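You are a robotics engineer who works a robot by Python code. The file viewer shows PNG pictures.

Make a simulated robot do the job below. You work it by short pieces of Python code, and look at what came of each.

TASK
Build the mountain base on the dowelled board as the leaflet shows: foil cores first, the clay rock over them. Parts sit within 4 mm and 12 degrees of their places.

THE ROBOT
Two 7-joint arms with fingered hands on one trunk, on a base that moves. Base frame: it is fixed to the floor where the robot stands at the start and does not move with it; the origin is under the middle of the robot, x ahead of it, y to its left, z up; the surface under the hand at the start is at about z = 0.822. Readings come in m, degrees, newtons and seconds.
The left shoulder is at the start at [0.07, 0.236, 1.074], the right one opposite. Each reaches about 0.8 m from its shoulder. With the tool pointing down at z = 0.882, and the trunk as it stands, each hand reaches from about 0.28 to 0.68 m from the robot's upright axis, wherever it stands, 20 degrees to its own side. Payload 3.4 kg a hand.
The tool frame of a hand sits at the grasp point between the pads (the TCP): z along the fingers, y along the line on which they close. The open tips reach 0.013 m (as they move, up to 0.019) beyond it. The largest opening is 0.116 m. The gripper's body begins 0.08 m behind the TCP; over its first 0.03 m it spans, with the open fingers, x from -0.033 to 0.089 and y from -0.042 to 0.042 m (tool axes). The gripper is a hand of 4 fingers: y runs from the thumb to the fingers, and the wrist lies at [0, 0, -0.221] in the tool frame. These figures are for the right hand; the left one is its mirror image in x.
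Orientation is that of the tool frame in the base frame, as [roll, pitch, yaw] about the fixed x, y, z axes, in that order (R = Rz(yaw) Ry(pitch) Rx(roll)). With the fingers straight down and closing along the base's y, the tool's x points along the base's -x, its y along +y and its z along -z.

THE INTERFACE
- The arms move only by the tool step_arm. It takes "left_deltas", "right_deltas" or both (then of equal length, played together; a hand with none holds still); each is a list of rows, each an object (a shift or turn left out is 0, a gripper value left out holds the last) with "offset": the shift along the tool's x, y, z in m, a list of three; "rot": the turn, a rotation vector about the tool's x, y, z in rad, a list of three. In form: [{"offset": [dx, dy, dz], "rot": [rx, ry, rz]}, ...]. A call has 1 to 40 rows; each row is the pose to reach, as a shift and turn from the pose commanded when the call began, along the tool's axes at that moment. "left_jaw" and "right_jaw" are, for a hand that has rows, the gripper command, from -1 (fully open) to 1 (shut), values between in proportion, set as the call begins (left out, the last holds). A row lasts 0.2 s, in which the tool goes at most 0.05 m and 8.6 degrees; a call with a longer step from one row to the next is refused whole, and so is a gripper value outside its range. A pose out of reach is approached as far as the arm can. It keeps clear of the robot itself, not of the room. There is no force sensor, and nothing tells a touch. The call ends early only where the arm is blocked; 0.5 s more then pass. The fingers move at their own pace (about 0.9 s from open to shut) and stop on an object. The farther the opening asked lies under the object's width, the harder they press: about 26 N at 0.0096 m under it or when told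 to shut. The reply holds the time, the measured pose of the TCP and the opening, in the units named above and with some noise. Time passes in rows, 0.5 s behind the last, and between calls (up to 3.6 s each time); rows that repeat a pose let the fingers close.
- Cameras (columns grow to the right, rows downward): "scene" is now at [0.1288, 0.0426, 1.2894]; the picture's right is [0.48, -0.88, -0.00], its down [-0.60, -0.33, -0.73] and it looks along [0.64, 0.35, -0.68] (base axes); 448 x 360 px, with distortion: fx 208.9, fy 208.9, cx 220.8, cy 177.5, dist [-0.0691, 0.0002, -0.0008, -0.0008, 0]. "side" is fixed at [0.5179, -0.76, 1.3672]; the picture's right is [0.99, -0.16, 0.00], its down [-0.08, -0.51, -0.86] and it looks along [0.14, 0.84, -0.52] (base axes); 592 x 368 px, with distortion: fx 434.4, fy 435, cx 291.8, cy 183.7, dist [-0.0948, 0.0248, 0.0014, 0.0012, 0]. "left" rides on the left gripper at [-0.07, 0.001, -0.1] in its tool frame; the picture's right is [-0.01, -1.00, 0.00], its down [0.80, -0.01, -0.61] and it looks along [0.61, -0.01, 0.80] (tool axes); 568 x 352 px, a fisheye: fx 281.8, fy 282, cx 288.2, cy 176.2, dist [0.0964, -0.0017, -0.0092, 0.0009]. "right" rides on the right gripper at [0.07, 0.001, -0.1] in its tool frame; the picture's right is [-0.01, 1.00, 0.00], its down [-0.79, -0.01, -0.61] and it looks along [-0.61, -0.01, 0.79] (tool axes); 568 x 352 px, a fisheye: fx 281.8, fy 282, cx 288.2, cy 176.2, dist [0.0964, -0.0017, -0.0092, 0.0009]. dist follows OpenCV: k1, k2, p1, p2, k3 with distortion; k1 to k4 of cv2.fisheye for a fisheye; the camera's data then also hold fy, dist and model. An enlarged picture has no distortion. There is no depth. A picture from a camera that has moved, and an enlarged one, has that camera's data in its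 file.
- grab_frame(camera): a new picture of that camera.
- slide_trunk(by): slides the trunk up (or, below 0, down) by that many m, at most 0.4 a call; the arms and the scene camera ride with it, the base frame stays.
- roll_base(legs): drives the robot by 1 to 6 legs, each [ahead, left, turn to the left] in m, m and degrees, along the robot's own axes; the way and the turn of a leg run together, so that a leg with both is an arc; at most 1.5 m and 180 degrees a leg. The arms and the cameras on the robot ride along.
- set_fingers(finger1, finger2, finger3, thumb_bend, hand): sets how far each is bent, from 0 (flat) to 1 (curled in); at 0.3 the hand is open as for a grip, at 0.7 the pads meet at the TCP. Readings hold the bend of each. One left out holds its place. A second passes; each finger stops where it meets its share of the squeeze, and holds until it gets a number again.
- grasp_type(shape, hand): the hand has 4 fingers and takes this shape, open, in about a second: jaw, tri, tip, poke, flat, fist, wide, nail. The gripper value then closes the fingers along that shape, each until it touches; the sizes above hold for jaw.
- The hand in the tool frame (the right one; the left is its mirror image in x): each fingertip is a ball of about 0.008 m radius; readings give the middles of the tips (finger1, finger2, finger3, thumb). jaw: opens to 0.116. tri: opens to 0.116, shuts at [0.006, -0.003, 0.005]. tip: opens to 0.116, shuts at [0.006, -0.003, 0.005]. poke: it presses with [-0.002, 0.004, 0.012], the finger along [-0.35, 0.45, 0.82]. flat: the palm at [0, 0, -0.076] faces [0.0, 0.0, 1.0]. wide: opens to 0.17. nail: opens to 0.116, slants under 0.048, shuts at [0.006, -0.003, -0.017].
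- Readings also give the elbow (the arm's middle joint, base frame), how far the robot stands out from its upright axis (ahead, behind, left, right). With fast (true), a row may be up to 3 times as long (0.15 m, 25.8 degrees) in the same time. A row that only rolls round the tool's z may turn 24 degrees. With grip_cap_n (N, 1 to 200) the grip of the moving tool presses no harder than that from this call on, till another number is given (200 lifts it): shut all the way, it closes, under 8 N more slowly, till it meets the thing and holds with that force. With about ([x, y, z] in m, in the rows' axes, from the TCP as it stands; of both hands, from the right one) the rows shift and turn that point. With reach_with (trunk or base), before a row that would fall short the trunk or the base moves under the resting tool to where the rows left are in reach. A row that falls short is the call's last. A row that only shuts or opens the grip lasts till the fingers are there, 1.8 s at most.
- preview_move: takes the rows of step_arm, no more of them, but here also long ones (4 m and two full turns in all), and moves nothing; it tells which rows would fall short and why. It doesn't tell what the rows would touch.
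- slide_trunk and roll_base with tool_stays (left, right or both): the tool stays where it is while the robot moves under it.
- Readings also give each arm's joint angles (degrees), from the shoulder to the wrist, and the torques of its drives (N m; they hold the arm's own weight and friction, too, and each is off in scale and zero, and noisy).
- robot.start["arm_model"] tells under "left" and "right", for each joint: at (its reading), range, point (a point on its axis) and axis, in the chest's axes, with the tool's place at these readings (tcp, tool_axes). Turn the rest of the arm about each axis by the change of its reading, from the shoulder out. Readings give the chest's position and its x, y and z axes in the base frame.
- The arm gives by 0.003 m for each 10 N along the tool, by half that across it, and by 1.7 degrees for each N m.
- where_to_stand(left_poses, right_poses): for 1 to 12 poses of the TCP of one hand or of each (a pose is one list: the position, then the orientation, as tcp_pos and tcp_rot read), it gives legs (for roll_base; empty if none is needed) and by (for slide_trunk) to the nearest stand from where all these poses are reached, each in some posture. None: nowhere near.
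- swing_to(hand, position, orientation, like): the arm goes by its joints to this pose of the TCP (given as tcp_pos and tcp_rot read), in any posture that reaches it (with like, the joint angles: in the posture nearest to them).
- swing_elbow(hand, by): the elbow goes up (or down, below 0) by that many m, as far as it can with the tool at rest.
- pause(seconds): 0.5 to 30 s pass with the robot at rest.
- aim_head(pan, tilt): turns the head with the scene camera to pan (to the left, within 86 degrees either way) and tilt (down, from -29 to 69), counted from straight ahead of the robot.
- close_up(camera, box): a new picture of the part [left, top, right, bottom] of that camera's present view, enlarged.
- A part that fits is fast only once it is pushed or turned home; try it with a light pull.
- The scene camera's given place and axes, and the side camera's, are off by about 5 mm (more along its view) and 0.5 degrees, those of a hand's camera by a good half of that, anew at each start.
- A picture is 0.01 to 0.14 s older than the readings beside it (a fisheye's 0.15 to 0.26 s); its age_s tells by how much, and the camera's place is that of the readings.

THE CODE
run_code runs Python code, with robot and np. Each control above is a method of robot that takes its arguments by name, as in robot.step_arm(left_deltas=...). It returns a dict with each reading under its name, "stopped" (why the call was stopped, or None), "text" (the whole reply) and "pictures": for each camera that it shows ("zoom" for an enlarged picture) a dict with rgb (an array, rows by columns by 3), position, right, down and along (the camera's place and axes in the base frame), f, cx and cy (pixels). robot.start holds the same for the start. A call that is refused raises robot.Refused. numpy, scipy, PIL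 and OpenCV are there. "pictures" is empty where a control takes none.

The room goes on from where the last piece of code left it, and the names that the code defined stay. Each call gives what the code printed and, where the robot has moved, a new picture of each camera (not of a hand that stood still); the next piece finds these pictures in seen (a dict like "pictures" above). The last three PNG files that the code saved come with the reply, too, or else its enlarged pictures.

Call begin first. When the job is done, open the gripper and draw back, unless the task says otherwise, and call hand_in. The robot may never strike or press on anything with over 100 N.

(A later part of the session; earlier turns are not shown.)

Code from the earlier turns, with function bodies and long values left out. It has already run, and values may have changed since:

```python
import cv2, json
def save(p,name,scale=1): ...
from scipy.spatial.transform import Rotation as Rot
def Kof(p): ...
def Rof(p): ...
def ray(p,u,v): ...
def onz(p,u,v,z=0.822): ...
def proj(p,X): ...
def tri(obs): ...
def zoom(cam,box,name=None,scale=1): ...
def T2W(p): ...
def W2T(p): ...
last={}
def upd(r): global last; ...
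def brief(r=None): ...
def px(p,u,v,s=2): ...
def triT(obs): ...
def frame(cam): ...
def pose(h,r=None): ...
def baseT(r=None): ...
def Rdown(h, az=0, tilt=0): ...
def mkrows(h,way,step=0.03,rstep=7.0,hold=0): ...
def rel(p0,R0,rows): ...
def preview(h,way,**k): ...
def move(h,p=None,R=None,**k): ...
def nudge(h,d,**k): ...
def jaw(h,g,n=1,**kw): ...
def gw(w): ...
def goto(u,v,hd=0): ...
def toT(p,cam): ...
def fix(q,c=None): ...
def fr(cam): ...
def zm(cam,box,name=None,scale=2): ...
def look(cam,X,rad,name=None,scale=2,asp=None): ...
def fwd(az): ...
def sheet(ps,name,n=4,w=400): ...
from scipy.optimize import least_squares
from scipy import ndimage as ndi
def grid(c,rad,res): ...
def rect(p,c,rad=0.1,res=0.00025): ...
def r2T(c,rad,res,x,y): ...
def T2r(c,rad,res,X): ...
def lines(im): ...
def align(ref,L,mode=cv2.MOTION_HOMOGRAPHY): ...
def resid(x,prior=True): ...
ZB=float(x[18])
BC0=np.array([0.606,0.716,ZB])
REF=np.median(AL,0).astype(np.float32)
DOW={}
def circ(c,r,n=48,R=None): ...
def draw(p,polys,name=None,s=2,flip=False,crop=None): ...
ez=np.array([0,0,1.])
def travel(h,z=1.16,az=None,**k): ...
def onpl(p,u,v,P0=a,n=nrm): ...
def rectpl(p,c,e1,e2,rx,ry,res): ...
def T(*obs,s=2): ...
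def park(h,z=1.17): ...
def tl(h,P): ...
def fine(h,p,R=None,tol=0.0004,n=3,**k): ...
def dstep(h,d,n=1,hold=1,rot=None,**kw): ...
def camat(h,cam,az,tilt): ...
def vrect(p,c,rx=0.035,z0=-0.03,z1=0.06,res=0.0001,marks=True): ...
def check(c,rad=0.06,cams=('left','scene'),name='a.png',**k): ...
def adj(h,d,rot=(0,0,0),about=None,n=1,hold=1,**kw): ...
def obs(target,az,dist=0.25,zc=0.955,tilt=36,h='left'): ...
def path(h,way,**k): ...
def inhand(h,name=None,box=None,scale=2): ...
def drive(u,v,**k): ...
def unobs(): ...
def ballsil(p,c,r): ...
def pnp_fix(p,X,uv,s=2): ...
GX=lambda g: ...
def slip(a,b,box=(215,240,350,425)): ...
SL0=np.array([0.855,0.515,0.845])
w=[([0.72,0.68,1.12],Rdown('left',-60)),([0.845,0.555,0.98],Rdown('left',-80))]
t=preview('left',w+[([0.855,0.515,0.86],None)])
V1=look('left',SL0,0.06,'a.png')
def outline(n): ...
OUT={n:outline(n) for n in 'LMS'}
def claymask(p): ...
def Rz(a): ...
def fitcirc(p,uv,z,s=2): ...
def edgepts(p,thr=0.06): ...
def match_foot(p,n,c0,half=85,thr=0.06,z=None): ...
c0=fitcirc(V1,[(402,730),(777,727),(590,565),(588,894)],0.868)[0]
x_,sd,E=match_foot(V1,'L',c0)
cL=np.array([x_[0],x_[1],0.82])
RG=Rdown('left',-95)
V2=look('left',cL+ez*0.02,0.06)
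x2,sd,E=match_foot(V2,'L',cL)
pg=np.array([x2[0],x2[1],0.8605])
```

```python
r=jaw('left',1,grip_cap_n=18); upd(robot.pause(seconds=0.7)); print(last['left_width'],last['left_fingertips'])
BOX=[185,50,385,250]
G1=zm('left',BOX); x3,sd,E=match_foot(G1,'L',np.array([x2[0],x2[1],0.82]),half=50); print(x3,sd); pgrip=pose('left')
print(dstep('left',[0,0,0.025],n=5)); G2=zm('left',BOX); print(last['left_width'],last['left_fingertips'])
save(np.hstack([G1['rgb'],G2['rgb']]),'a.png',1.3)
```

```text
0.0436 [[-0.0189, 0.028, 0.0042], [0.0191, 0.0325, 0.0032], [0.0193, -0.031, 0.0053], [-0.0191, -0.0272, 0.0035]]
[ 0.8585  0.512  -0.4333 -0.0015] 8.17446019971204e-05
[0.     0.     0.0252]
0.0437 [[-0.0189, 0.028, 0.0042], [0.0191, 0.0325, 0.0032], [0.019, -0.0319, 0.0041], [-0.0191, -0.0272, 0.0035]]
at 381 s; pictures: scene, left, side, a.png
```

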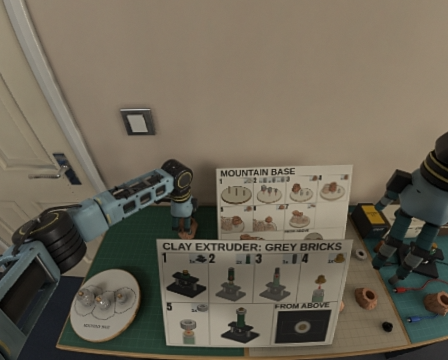

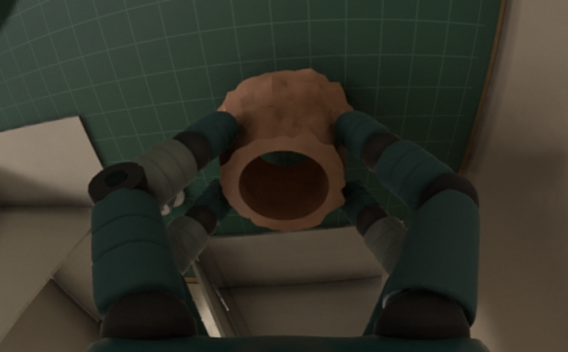

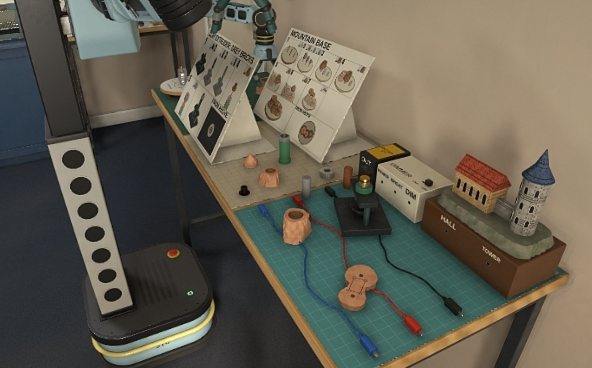

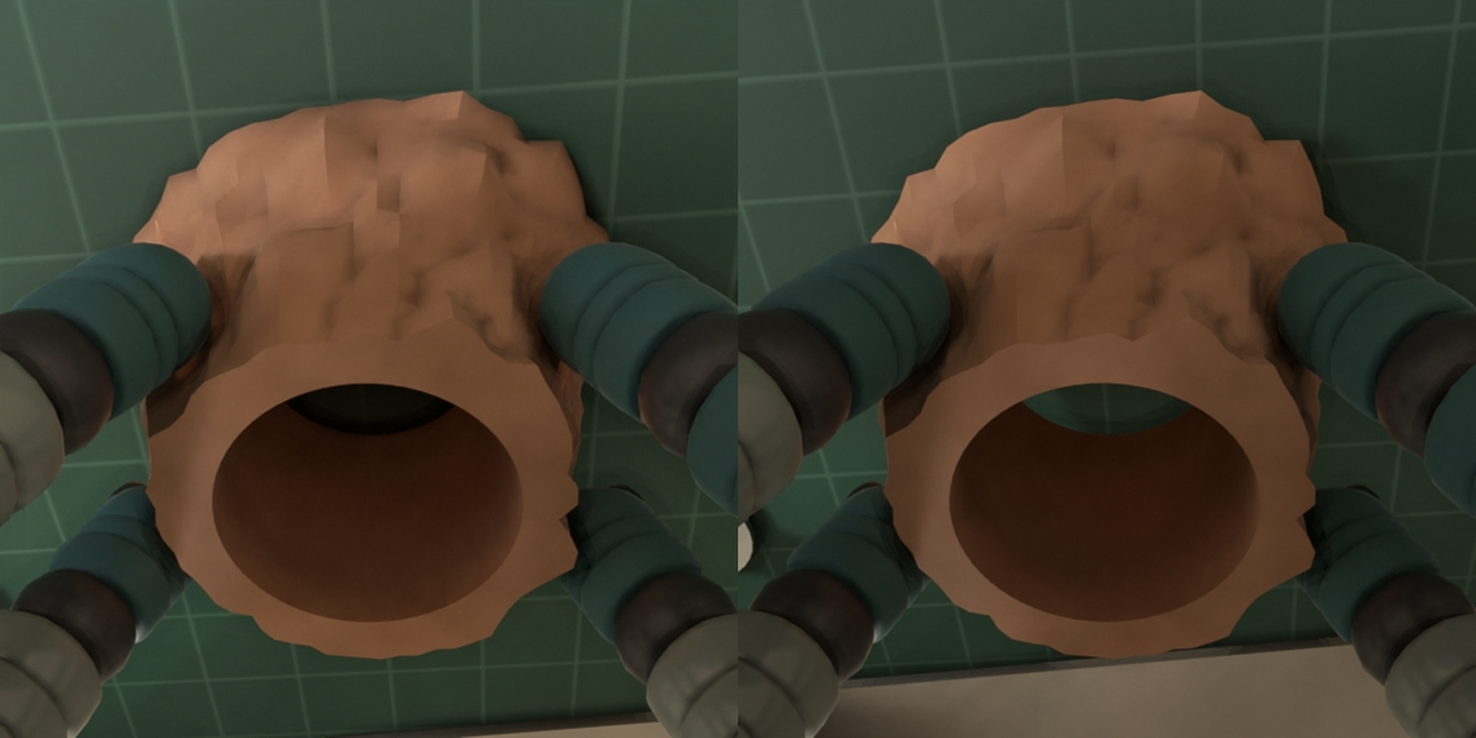

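```python
def incam(p,X,Rw=None):
    Rc=Rof(p); return Rc.T@(np.array(X)-p['position']), (None if Rw is None else Rc.T@Rw)
def fromcam(p,Xc,Rc_):
    return p['position']+Rof(p)@Xc, Rof(p)@Rc_
HOLD=incam(G1,[x3[0],x3[1],0.82],Rz(x3[2]))
p,R=pose('left')
path('left',[([p[0],p[1],0.97],None),([0.80,0.62,1.05],None),([0.68,0.68,1.17],None)],step=0.025)
drive(0.10,0.72)
upd(robot.aim_head(pan=0,tilt=52))
topL=DOW['L']+ez*0.044
for az,d,zc,tilt in[(45,0.27,0.97,25),(30,0.27,0.97,25),(15,0.25,0.97,20)]:
    print(az,preview('right',[([0.46,0.56,1.08],Rdown('right',az)),obs(topL,az,d,zc,tilt,'right')])[:200])
```

```text
t 391.6 stopped None base [-0.1264, 0.7186, 18.2] baseT [0.0981 0.723 ] chest z 1.2563
  left T [0.4821 1.0114 1.1706] rpyT [-179.8    0.   -94.7] w 0.0432 q [82.9, 68.6, -55.6, 118.5, 101.5, -115.4, -133.7]
  right T [0.4302 0.4252 1.1698] rpyT [-180.    -0.1 -119.7] w 0.1157 q [101.3, 82.4, -72.7, 130.3, -69.7, 110.4, 82.1]
45 every row is in reach
right fingertips at the last pose, as now bent (base frame): [[0.215, 0.784, 0.895], [0.231, 0.815, 0.911], [0.348, 0.754, 0.912], [0.332, 0.723, 0.896]]
30 every row is in reach
right fingertips at the last pose, as now bent (base frame): [[0.186, 0.825, 0.895], [0.209, 0.851, 0.911], [0.307, 0.762, 0.912], [0.284, 0.736, 0.896]]
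15 every row is in reach
right fingertips at the last pose, as now bent (base frame): [[0.18, 0.879, 0.888], [0.211, 0.898, 0.901], [0.282, 0.787, 0.901], [0.252, 0.768, 0.888]]
at 393 s; pictures: scene, right, left, side
```

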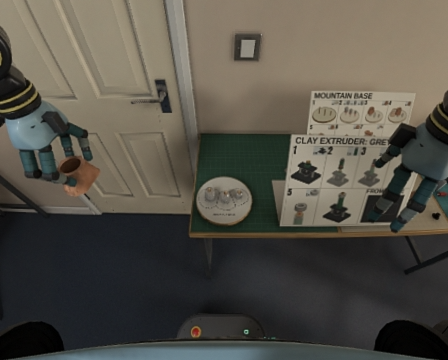

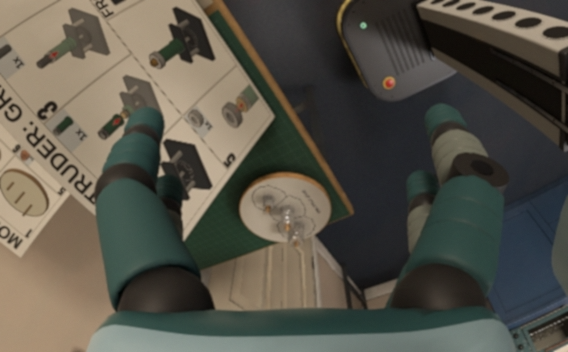

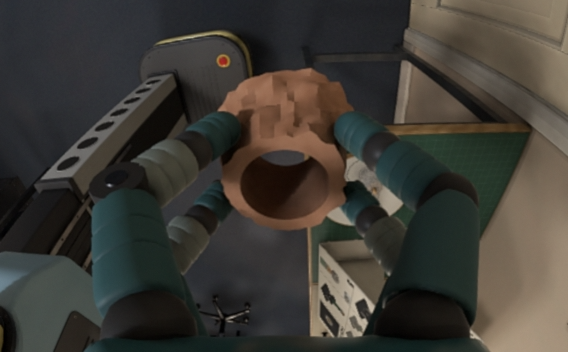

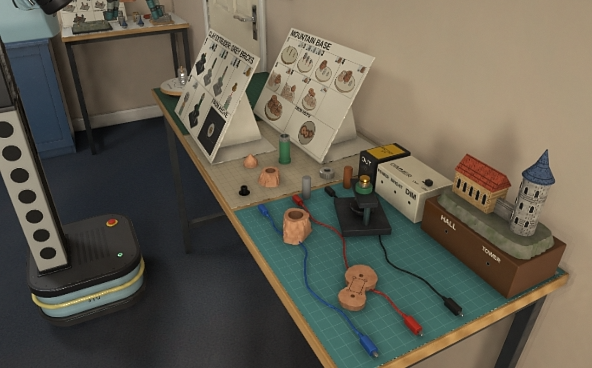

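```python
w=[([0.44,0.56,1.08],Rdown('right',25)),obs(topL,15,0.28,0.97,20,'right')]
t=preview('right',w); assert 'every row' in t,t
path('right',w)
def held(h,p=None):
    p=p or fr(h); return fromcam(p,*HOLD)
def target_pose(h,X,Rw):
    # TCP pose that puts the held part's frame at X,Rw
    Xh,Rh=held(h); p,R=pose(h); D=Rw@Rh.T
    return np.array(X)+D@(p-Xh), D@R
pt,Rt=target_pose('left',DOW['L']+ez*0.062,np.eye(3)); print(pt)
path('left',[([0.57,0.86,1.10],Rt),(pt+ez*0.05,None),(pt,None)],step=0.025); upd(robot.pause(seconds=1)); brief()
DT=ndi.distance_transform_edt(REF<0.6*ndi.maximum_filter(REF,5)+1e3*(REF<0.04))*0.00025
def linepts(p):
    im=rect(p,BC0); L,m=lines(im); U,V=grid(BC0,0.1,0.00025)
    k=(L>0.06)&(L>0.6*ndi.maximum_filter(L,5)); yy,xx=np.nonzero(k)
    P=r2T(BC0,0.1,0.00025,xx,yy); q=T2r(BC0,0.1,0.00025,P); d=ndi.map_coordinates(DT,[q[:,1],q[:,0]],order=1,mode='nearest')
    keep=d<0.004
    for n,r_ in COREMASK.items():
        for h_ in(0.0,0.01,0.02,0.03,0.04):
            if h_>r_[1]: break
            o=p['position']; s=(o[2]-ZB)/(o[2]-ZB-h_); c=o+(DOW[n]+ez*h_-o)*s; keep&=np.hypot(P[:,0]-c[0],P[:,1]-c[1])>r_[0]*s
    return P[keep]
COREMASK=dict(L=(0.020,0.044),M=(0.016,0.044),S=(0.013,0.026))
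def register(p,show=None):
    P=linepts(p); o=p['position']; W=(P-o)/(o[2]-ZB)
    def res(x):
        o2=o+x[:3]; Q=o2+(W@Rz(x[3]).T)*(o2[2]-ZB); q=T2r(BC0,0.1,0.00025,Q)
        return ndi.map_coordinates(DT,[q[:,1],q[:,0]],order=1,mode='nearest')
    best=min(([a,b,0,0] for a in np.arange(-0.003,0.0031,0.0005) for b in np.arange(-0.003,0.0031,0.0005)),key=lambda x:np.minimum(res(np.array(x)),0.0006).sum())
    s_=least_squares(lambda x:np.r_[res(x)/0.0003,x[2]/0.001*3,x[3]/0.15*3],np.array(best,float),x_scale=[.001,.001,.001,.2],loss='cauchy')
    x=s_.x; q=dict(p); q['position']=o+x[:3]; q['right'],q['down'],q['along']=(Rz(x[3])@Rof(p)).T
    print('register',p['cam'],len(P),'inl',round(float((res(x)<0.0003).mean()),2),'shift mm',(x[:3]*1000).round(2),'yaw',round(x[3],2)); return q
def boardlines(): return [DOW[n]+np.vstack([OUT[n],OUT[n][:1]]) for n in 'LMS']
def report(h,n,p=None):
    p=p or zm(h,[150,0,420,250]); q=register(p); X,Rw=held(h,q)
    print('part foot - dowel mm',((X-DOW[n])*1000).round(2),'rot',Rot.from_matrix(Rw).as_rotvec(degrees=True).round(2)); return q,X,Rw
q,X,Rw=report('left','L')
draw(q,boardlines()+[X+OUT['L']@Rw.T],'b.png')
ps=check(topL,rad=0.08,cams=('right',),rx=0.06,z0=-0.05,z1=0.075)
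```

```text
[0.6159 0.7627 0.9556]
t 401.1 stopped None base [-0.1264, 0.7186, 18.2] baseT [0.0981 0.723 ] chest z 1.2573
  left T [0.6162 0.7614 0.9546] rpyT [-179.8    0.2  -94.3] w 0.0429 q [77.4, 15.4, -86.7, 74.8, 77.9, -86.7, -125.4]
  right T [0.4427 0.7155 0.8992] rpyT [ 179.9   20.1 -165. ] w 0.1157 q [56.1, 26.8, -93.0, 124.0, -145.4, 89.3, 172.6]
register left 1887 inl 1.0 shift mm [ 0.7  -1.01 -0.22] yaw 0.08
part foot - dowel mm [ 0.09 -2.73 60.97] rot [ 0.14 -0.04  0.16]
right right dir [ 0.274  -0.9617  0.    ] elev 14.7
at 401 s; pictures: scene, right, left, side, b.png, a.png
```

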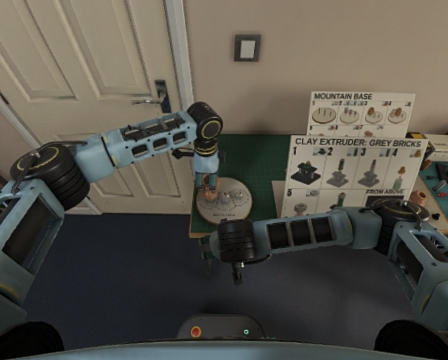

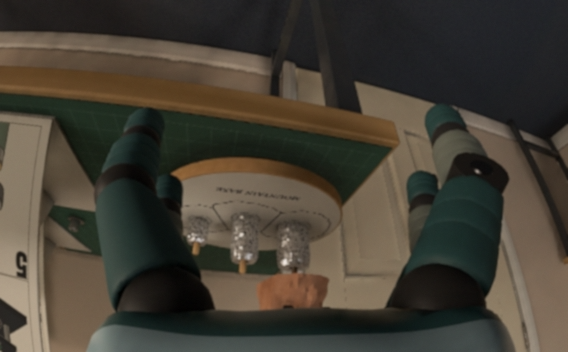

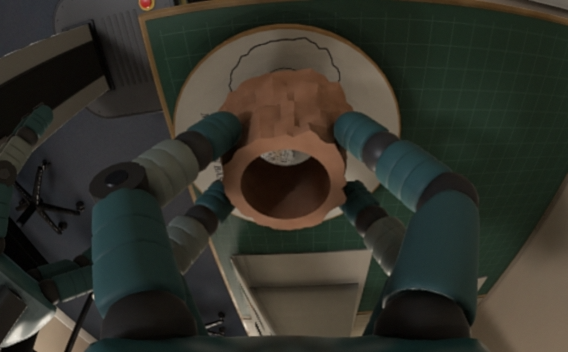

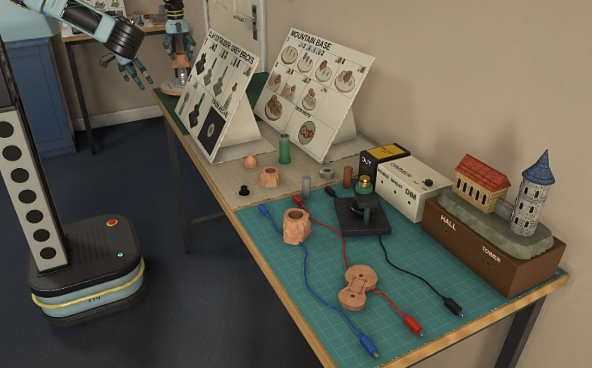

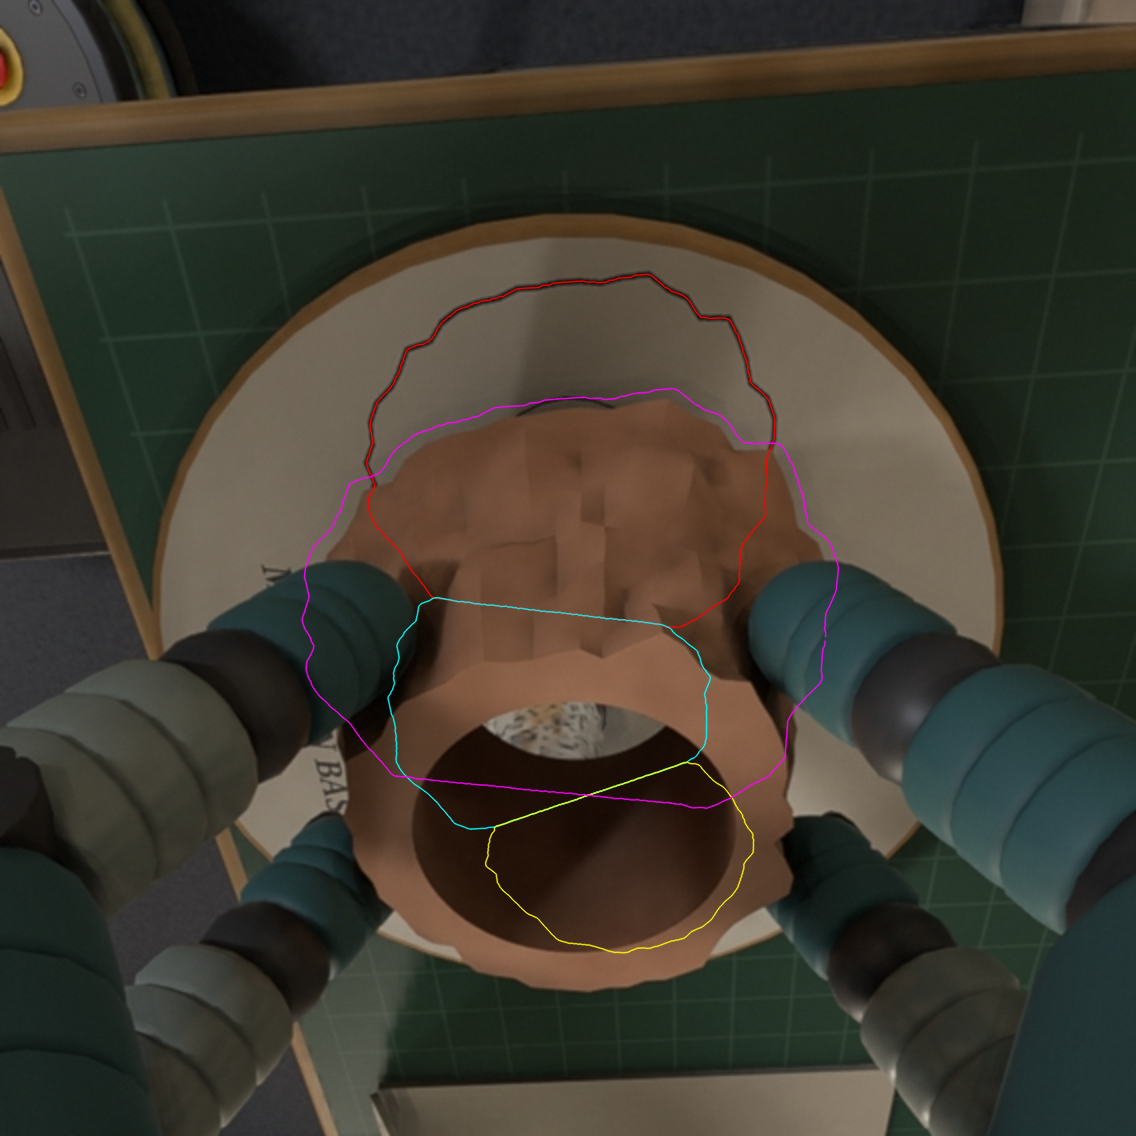

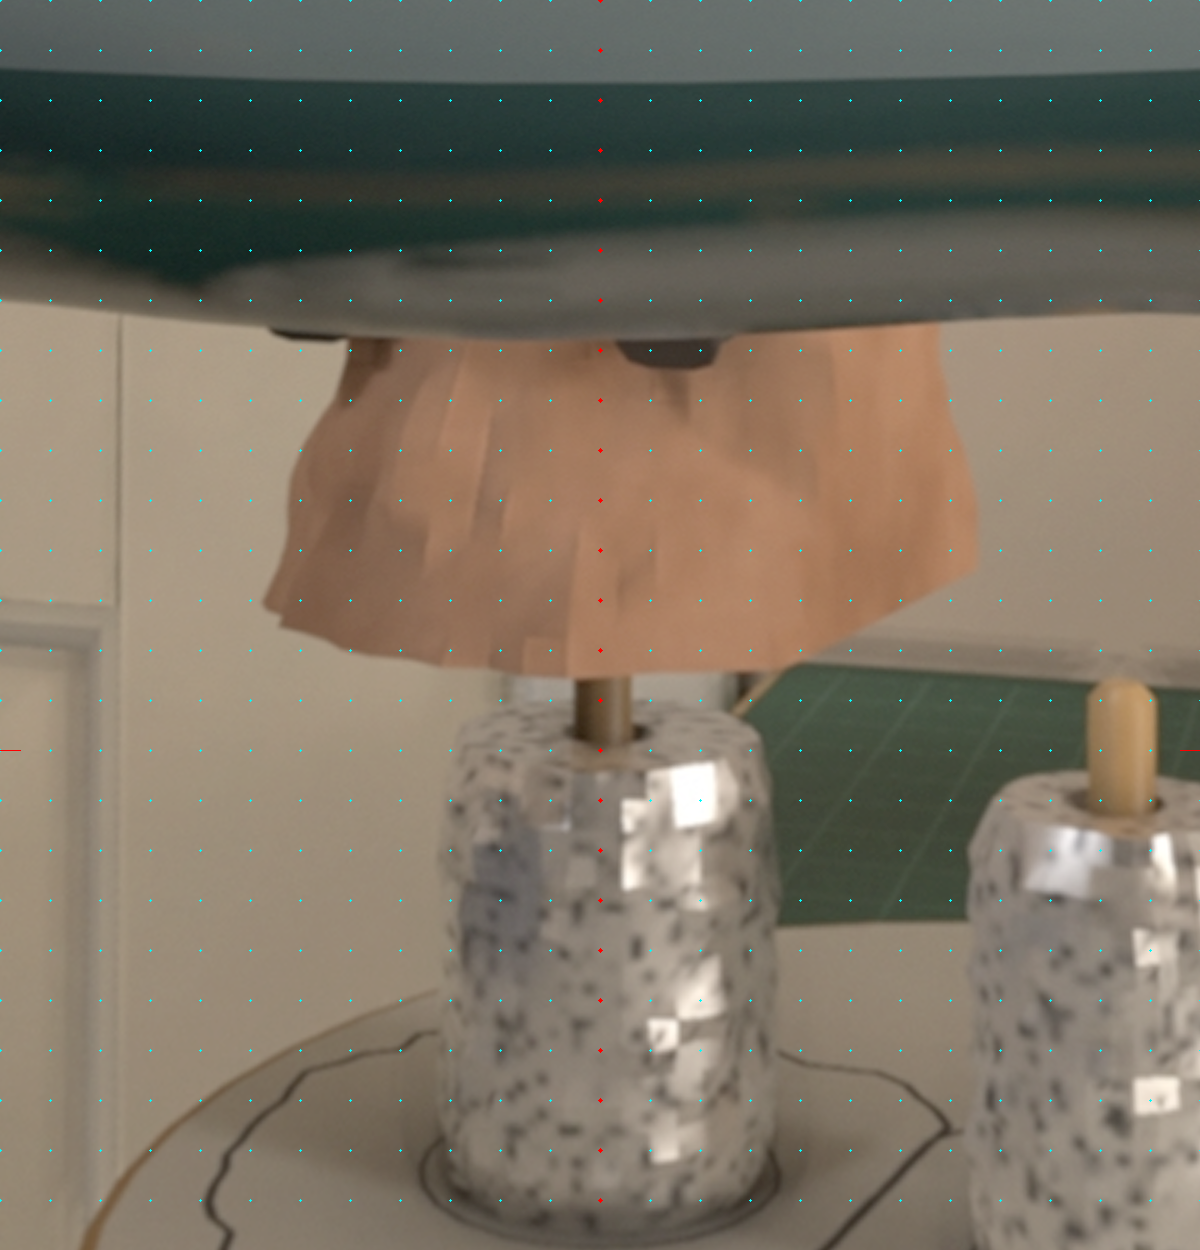

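```python
def shrink(n,d=0.0013):
    r_=np.hypot(OUT[n][:,0],OUT[n][:,1])[:,None]; P=OUT[n]*(r_-d)/r_; return np.vstack([P,P[:1]])
print(dstep('left',[-0.0001,0.0026,-0.011],n=4)); upd(robot.pause(seconds=0.5))
q,X,Rw=report('left','L')
po=register(look('right',DOW['L']+ez*0.03,0.075))
draw(po,boardlines()+[X+shrink('L')@Rw.T],'a.png',flip=True)
```

```text
[ 0.0003  0.0036 -0.009 ]
register left 1901 inl 0.99 shift mm [-1.02 -1.85 -0.53] yaw 0.08
part foot - dowel mm [-0.28 -0.32 50.91] rot [ 0.1  -0.04  0.12]
register right 5361 inl 0.91 shift mm [-2.88 -0.26 -0.85] yaw -0.11
at 403 s; pictures: scene, left, side, a.png
```

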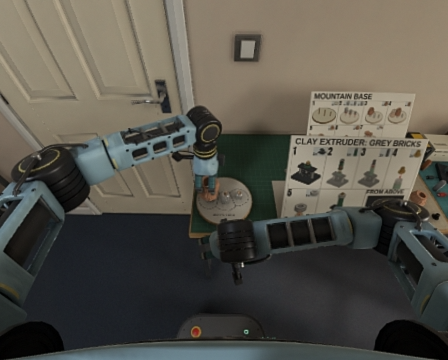

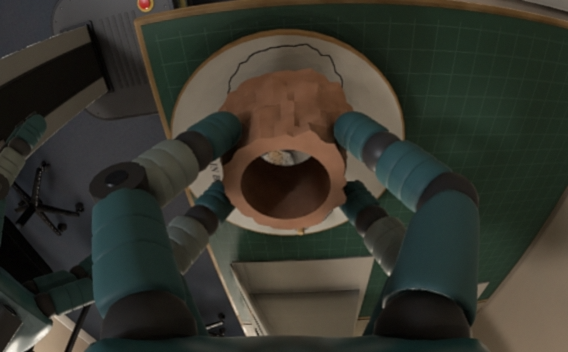

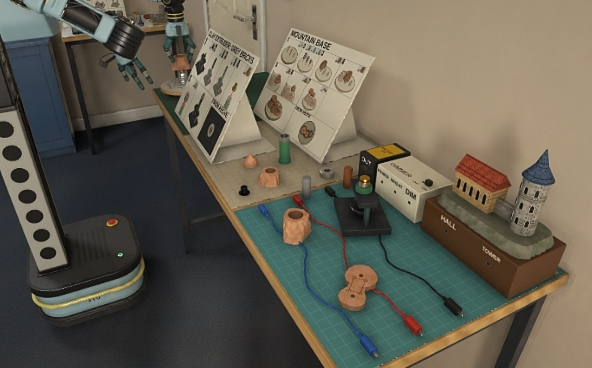

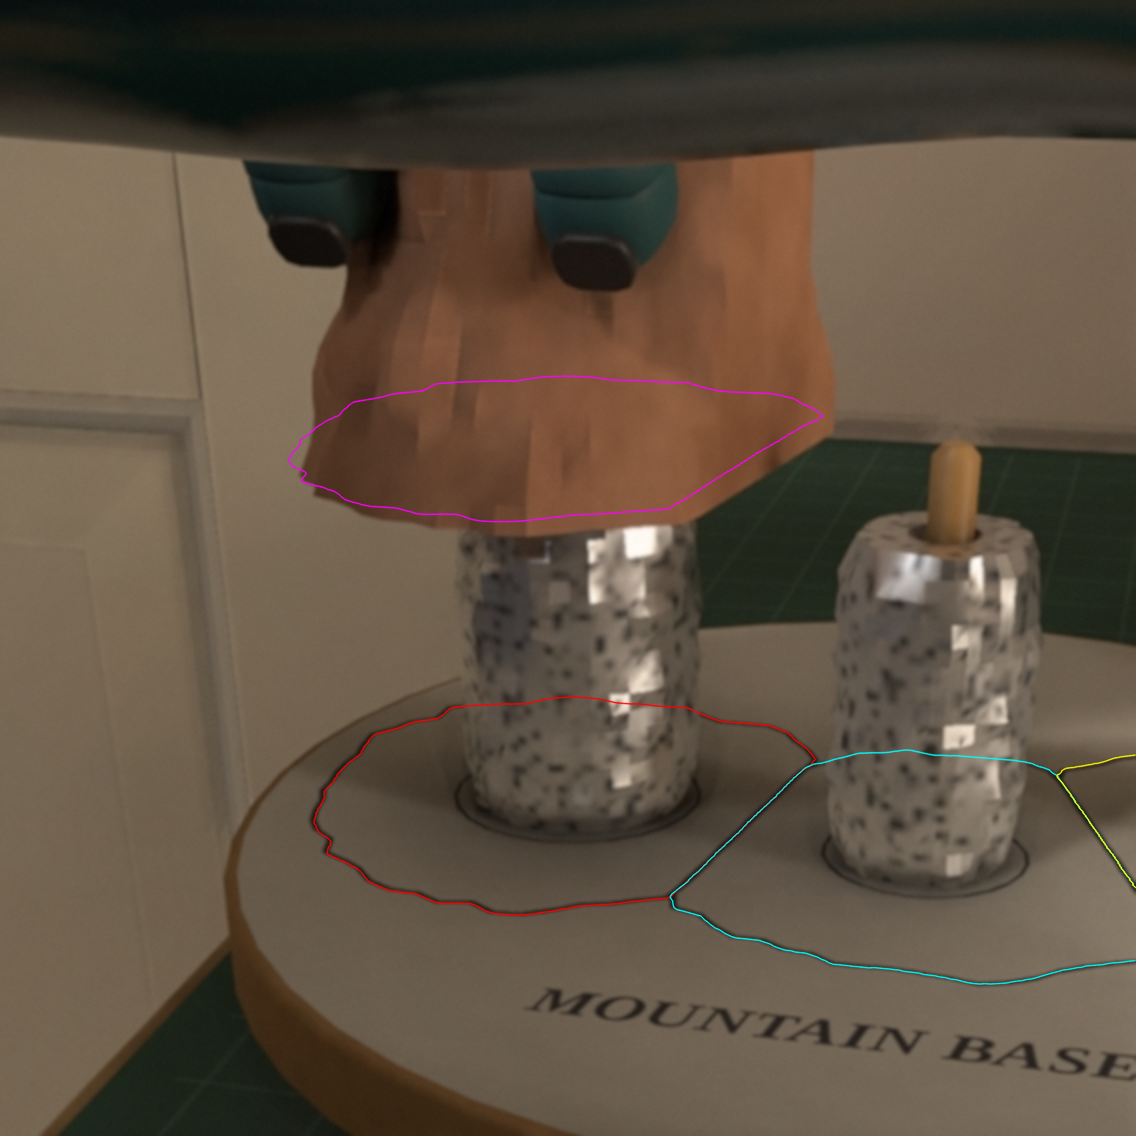

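```python
HOLD=(HOLD[0]*(1+0.0022/0.141),HOLD[1])
q,X,Rw=report('left','L')
d=DOW['L']-X; print(dstep('left',[d[0],d[1]+0.0002,0]))
print(dstep('left',[0,0,-0.018],n=8)); upd(robot.pause(seconds=0.5))
q,X,Rw=report('left','L'); G3=zm('left',BOX)
po=register(look('right',DOW['L']+ez*0.03,0.075))
draw(po,boardlines()+[X+shrink('L',0.0008)@Rw.T],'a.png',flip=True); save(np.hstack([G1['rgb'],G3['rgb']]),'b.png',1.3)
```

```text
register left 1898 inl 0.99 shift mm [-1.02 -1.85 -0.53] yaw 0.08
part foot - dowel mm [-0.39 -1.51 48.78] rot [ 0.1  -0.04  0.12]
[-0.0009  0.0006  0.0003]
[ 0.0007 -0.     -0.0201]
register left 2415 inl 0.99 shift mm [ 0.1  -2.07 -0.29] yaw 0.08
part foot - dowel mm [-0.94  0.15 30.58] rot [ 0.13 -0.06  0.15]
register right 4588 inl 0.92 shift mm [-3.46 -0.53 -0.5 ] yaw -0.05
at 407 s; pictures: scene, left, side, a.png, b.png
```

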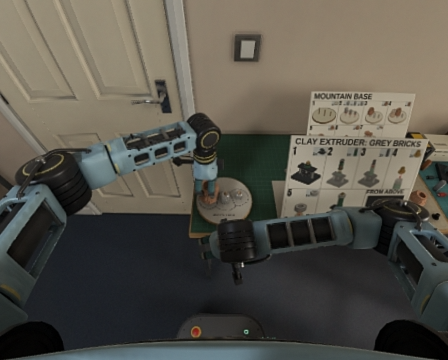

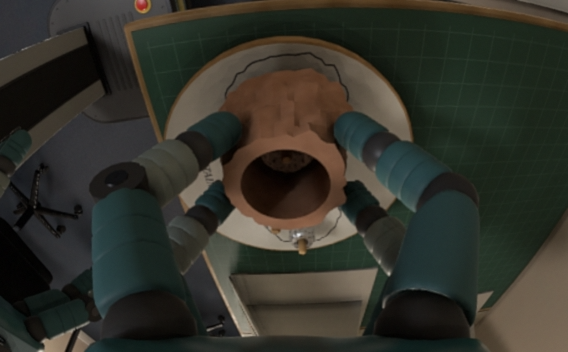

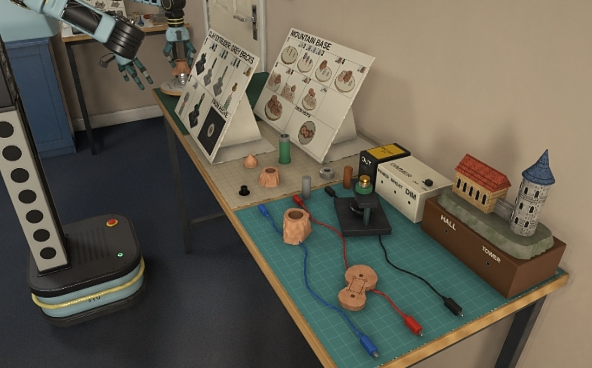

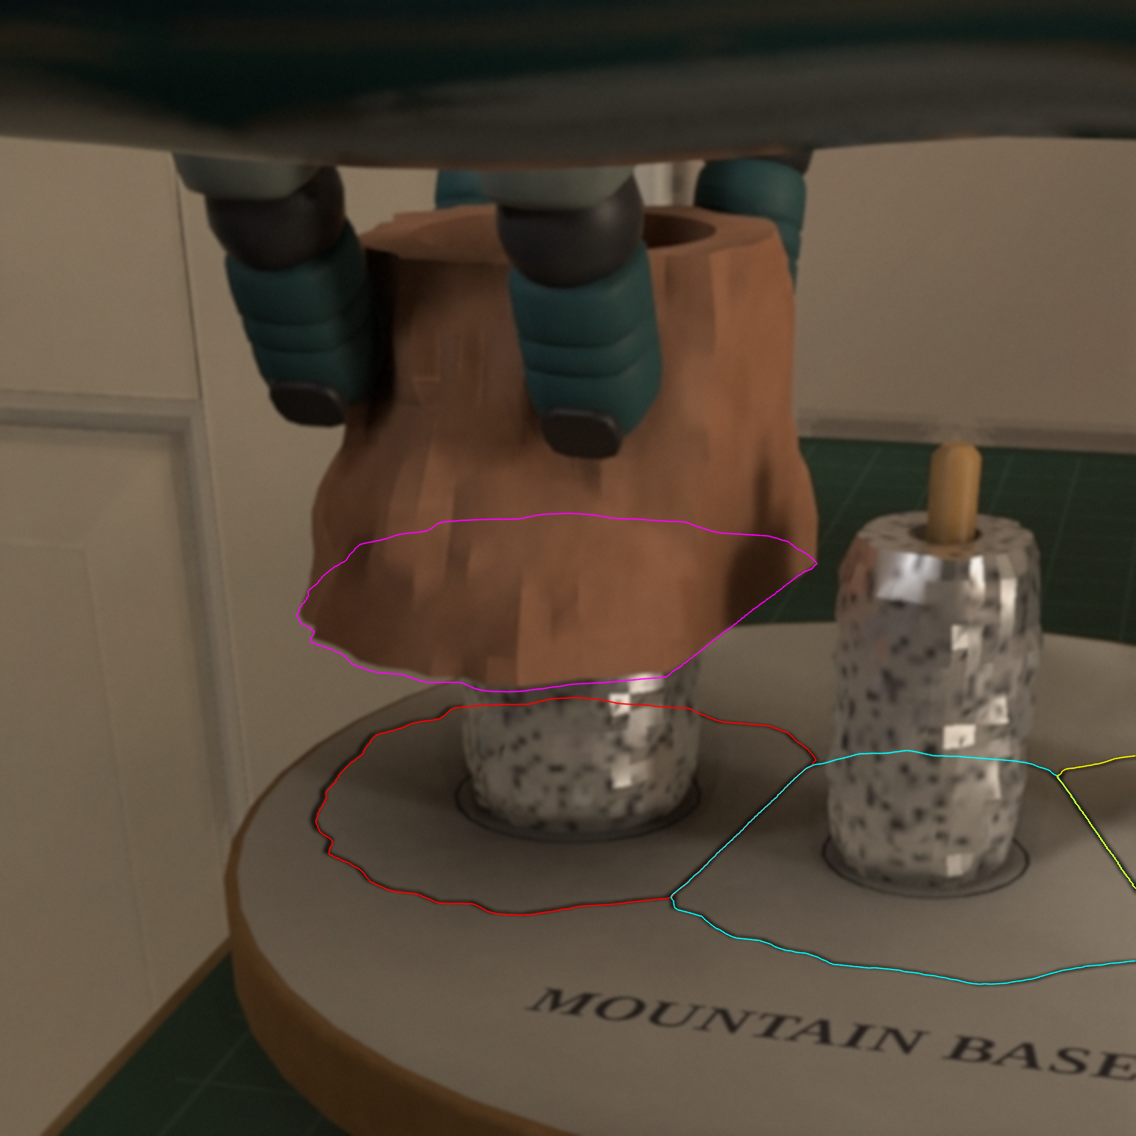

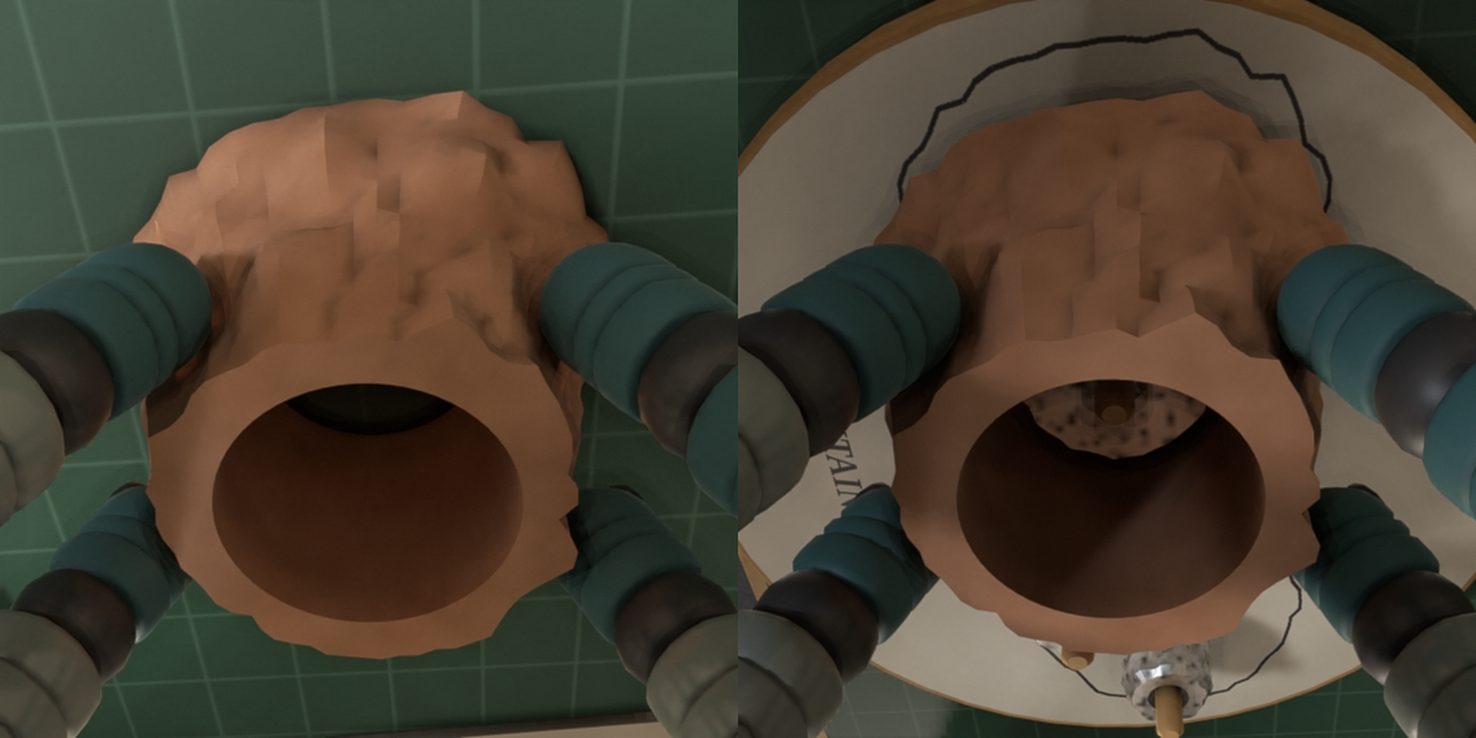

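```python
print(dstep('left',[0.0005,0,-0.029],n=11))
G3=zm('left',BOX); print(last['left_fingertips'])
po=register(look('right',DOW['L']+ez*0.03,0.075))
draw(po,[DOW['L']+shrink('L',0.001)],'a.png',flip=True); save(np.hstack([G1['rgb'],G3['rgb']]),'b.png',1.3)
```

```text
[ 0.0001  0.0023 -0.0278]
[[-0.0185, 0.0273, 0.0041], [0.0189, 0.031, 0.0037], [0.0196, -0.0318, 0.0057], [-0.0191, -0.0272, 0.0035]]
register right 3316 inl 0.95 shift mm [-3.83 -0.95 -0.31] yaw 0.05
at 410 s; pictures: scene, left, side, a.png, b.png
```

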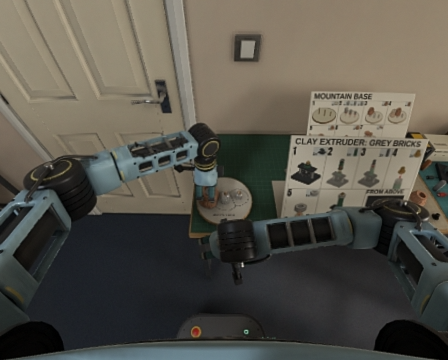

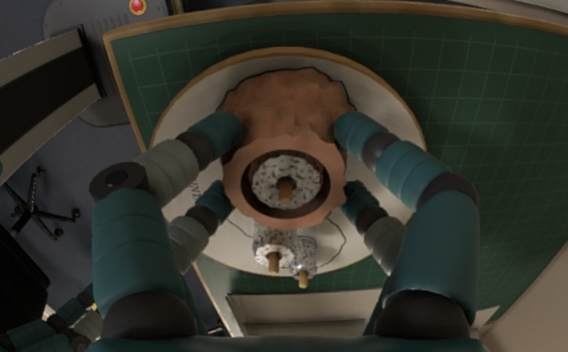

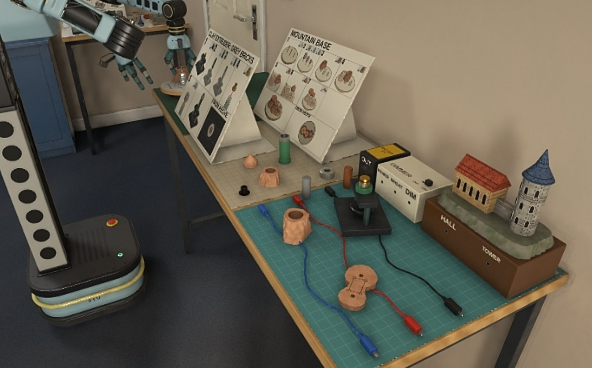

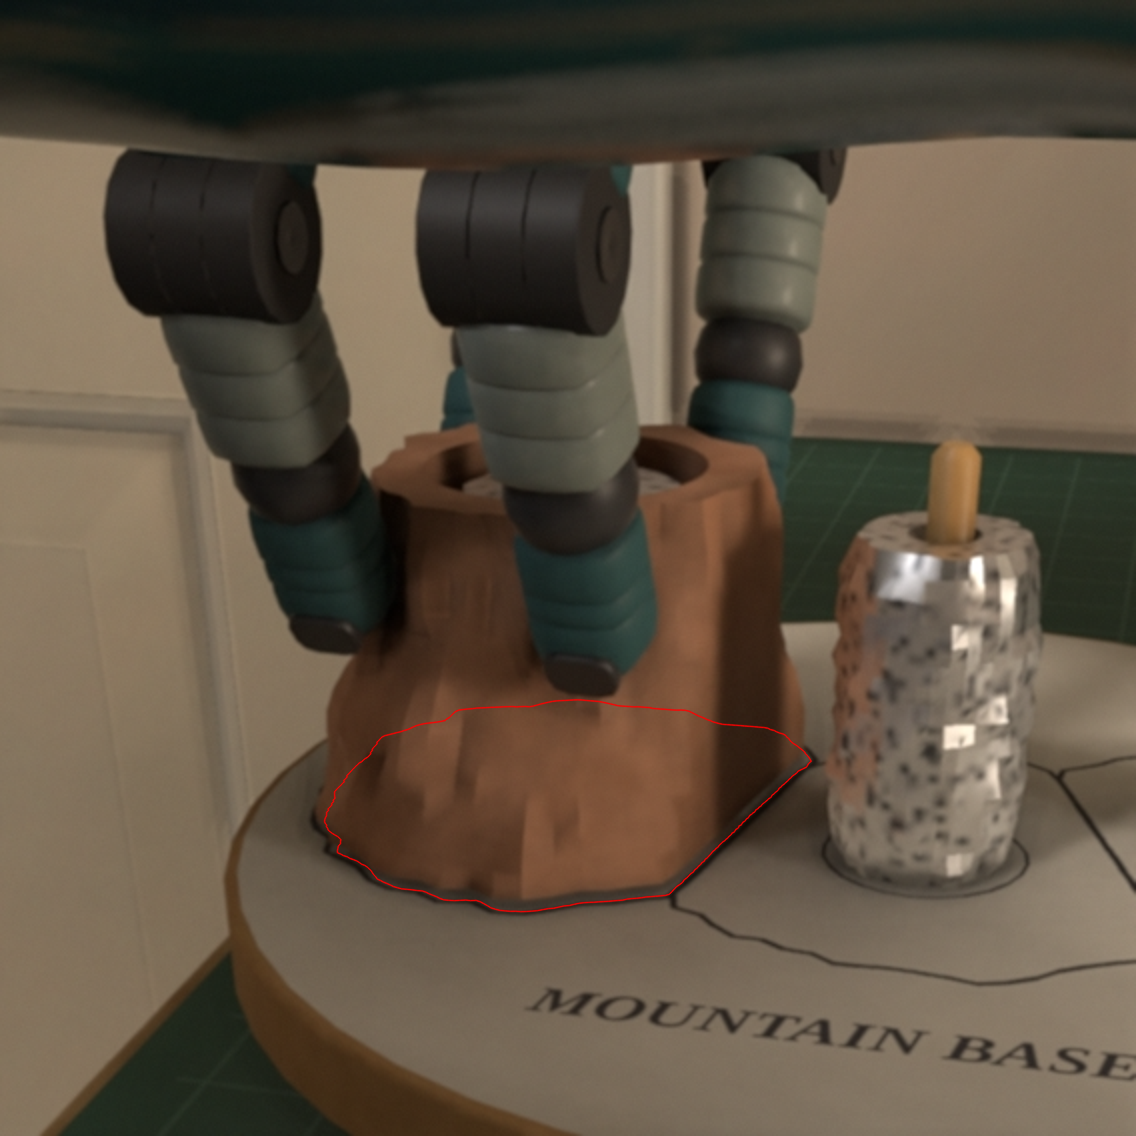

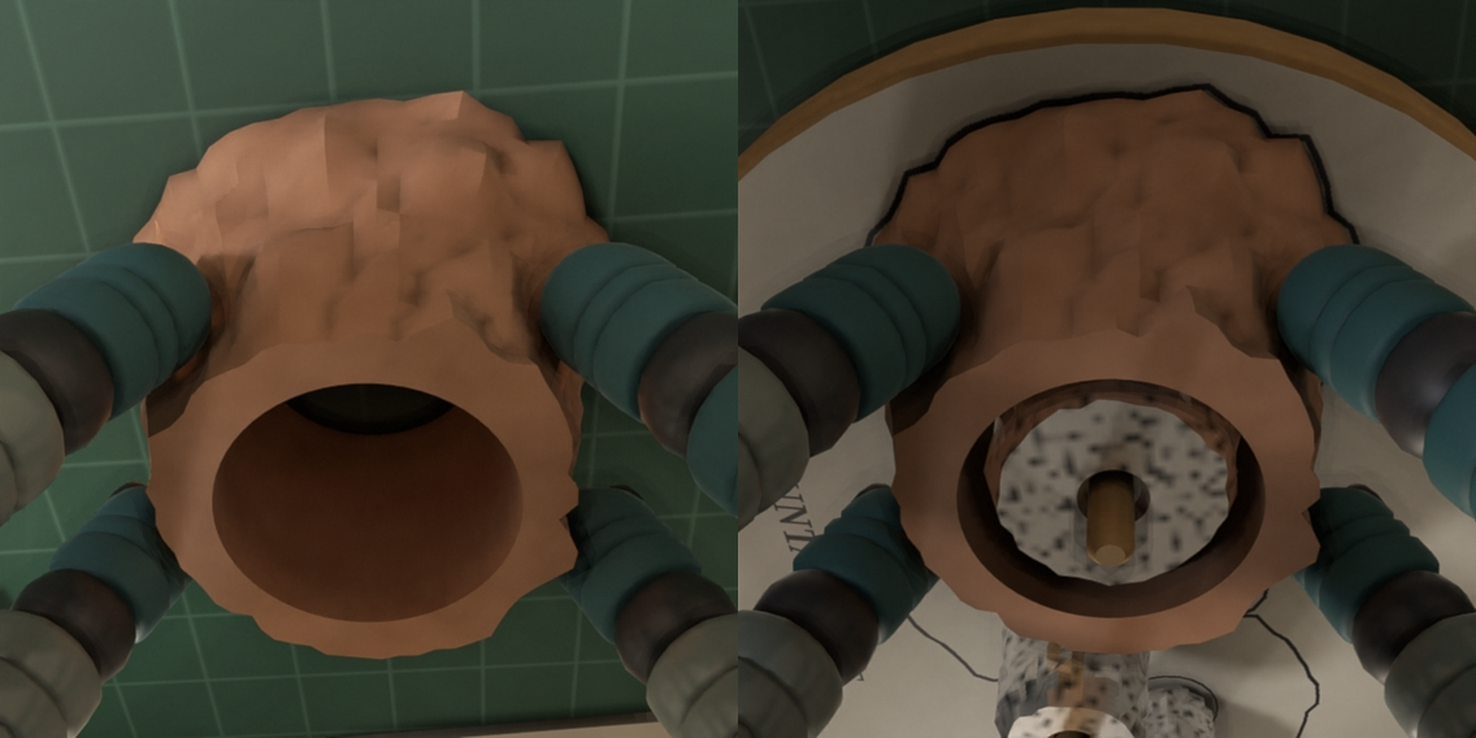

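```python
print(dstep('left',[0,-0.0006,0])); print(dstep('left',[0,0,-0.003],n=3,hold=2))
jaw('left',gw(0.07),n=2)
print(dstep('left',[0,0,0.09],n=8)); upd(robot.pause(seconds=0.5))
po=register(look('right',DOW['L']+ez*0.03,0.075))
draw(po,[DOW['L']+shrink('L',0.001)],'a.png',flip=True)
pl_=register(look('left',DOW['L']+ez*0.02,0.07)); draw(pl_,[DOW['L']+shrink('L',0.001),circ(DOW['L']+ez*0.047,0.0192)],'b.png')
```

```text
[ 0.0001 -0.      0.0001]
[-0.0004 -0.0025 -0.0015]
[0.0001 0.0004 0.0892]
register right 2915 inl 0.96 shift mm [-3.95 -1.08 -0.3 ] yaw 0.08
register left 4373 inl 1.0 shift mm [-0.21  0.13 -1.14] yaw 0.12
at 417 s; pictures: scene, left, side, a.png, b.png
```

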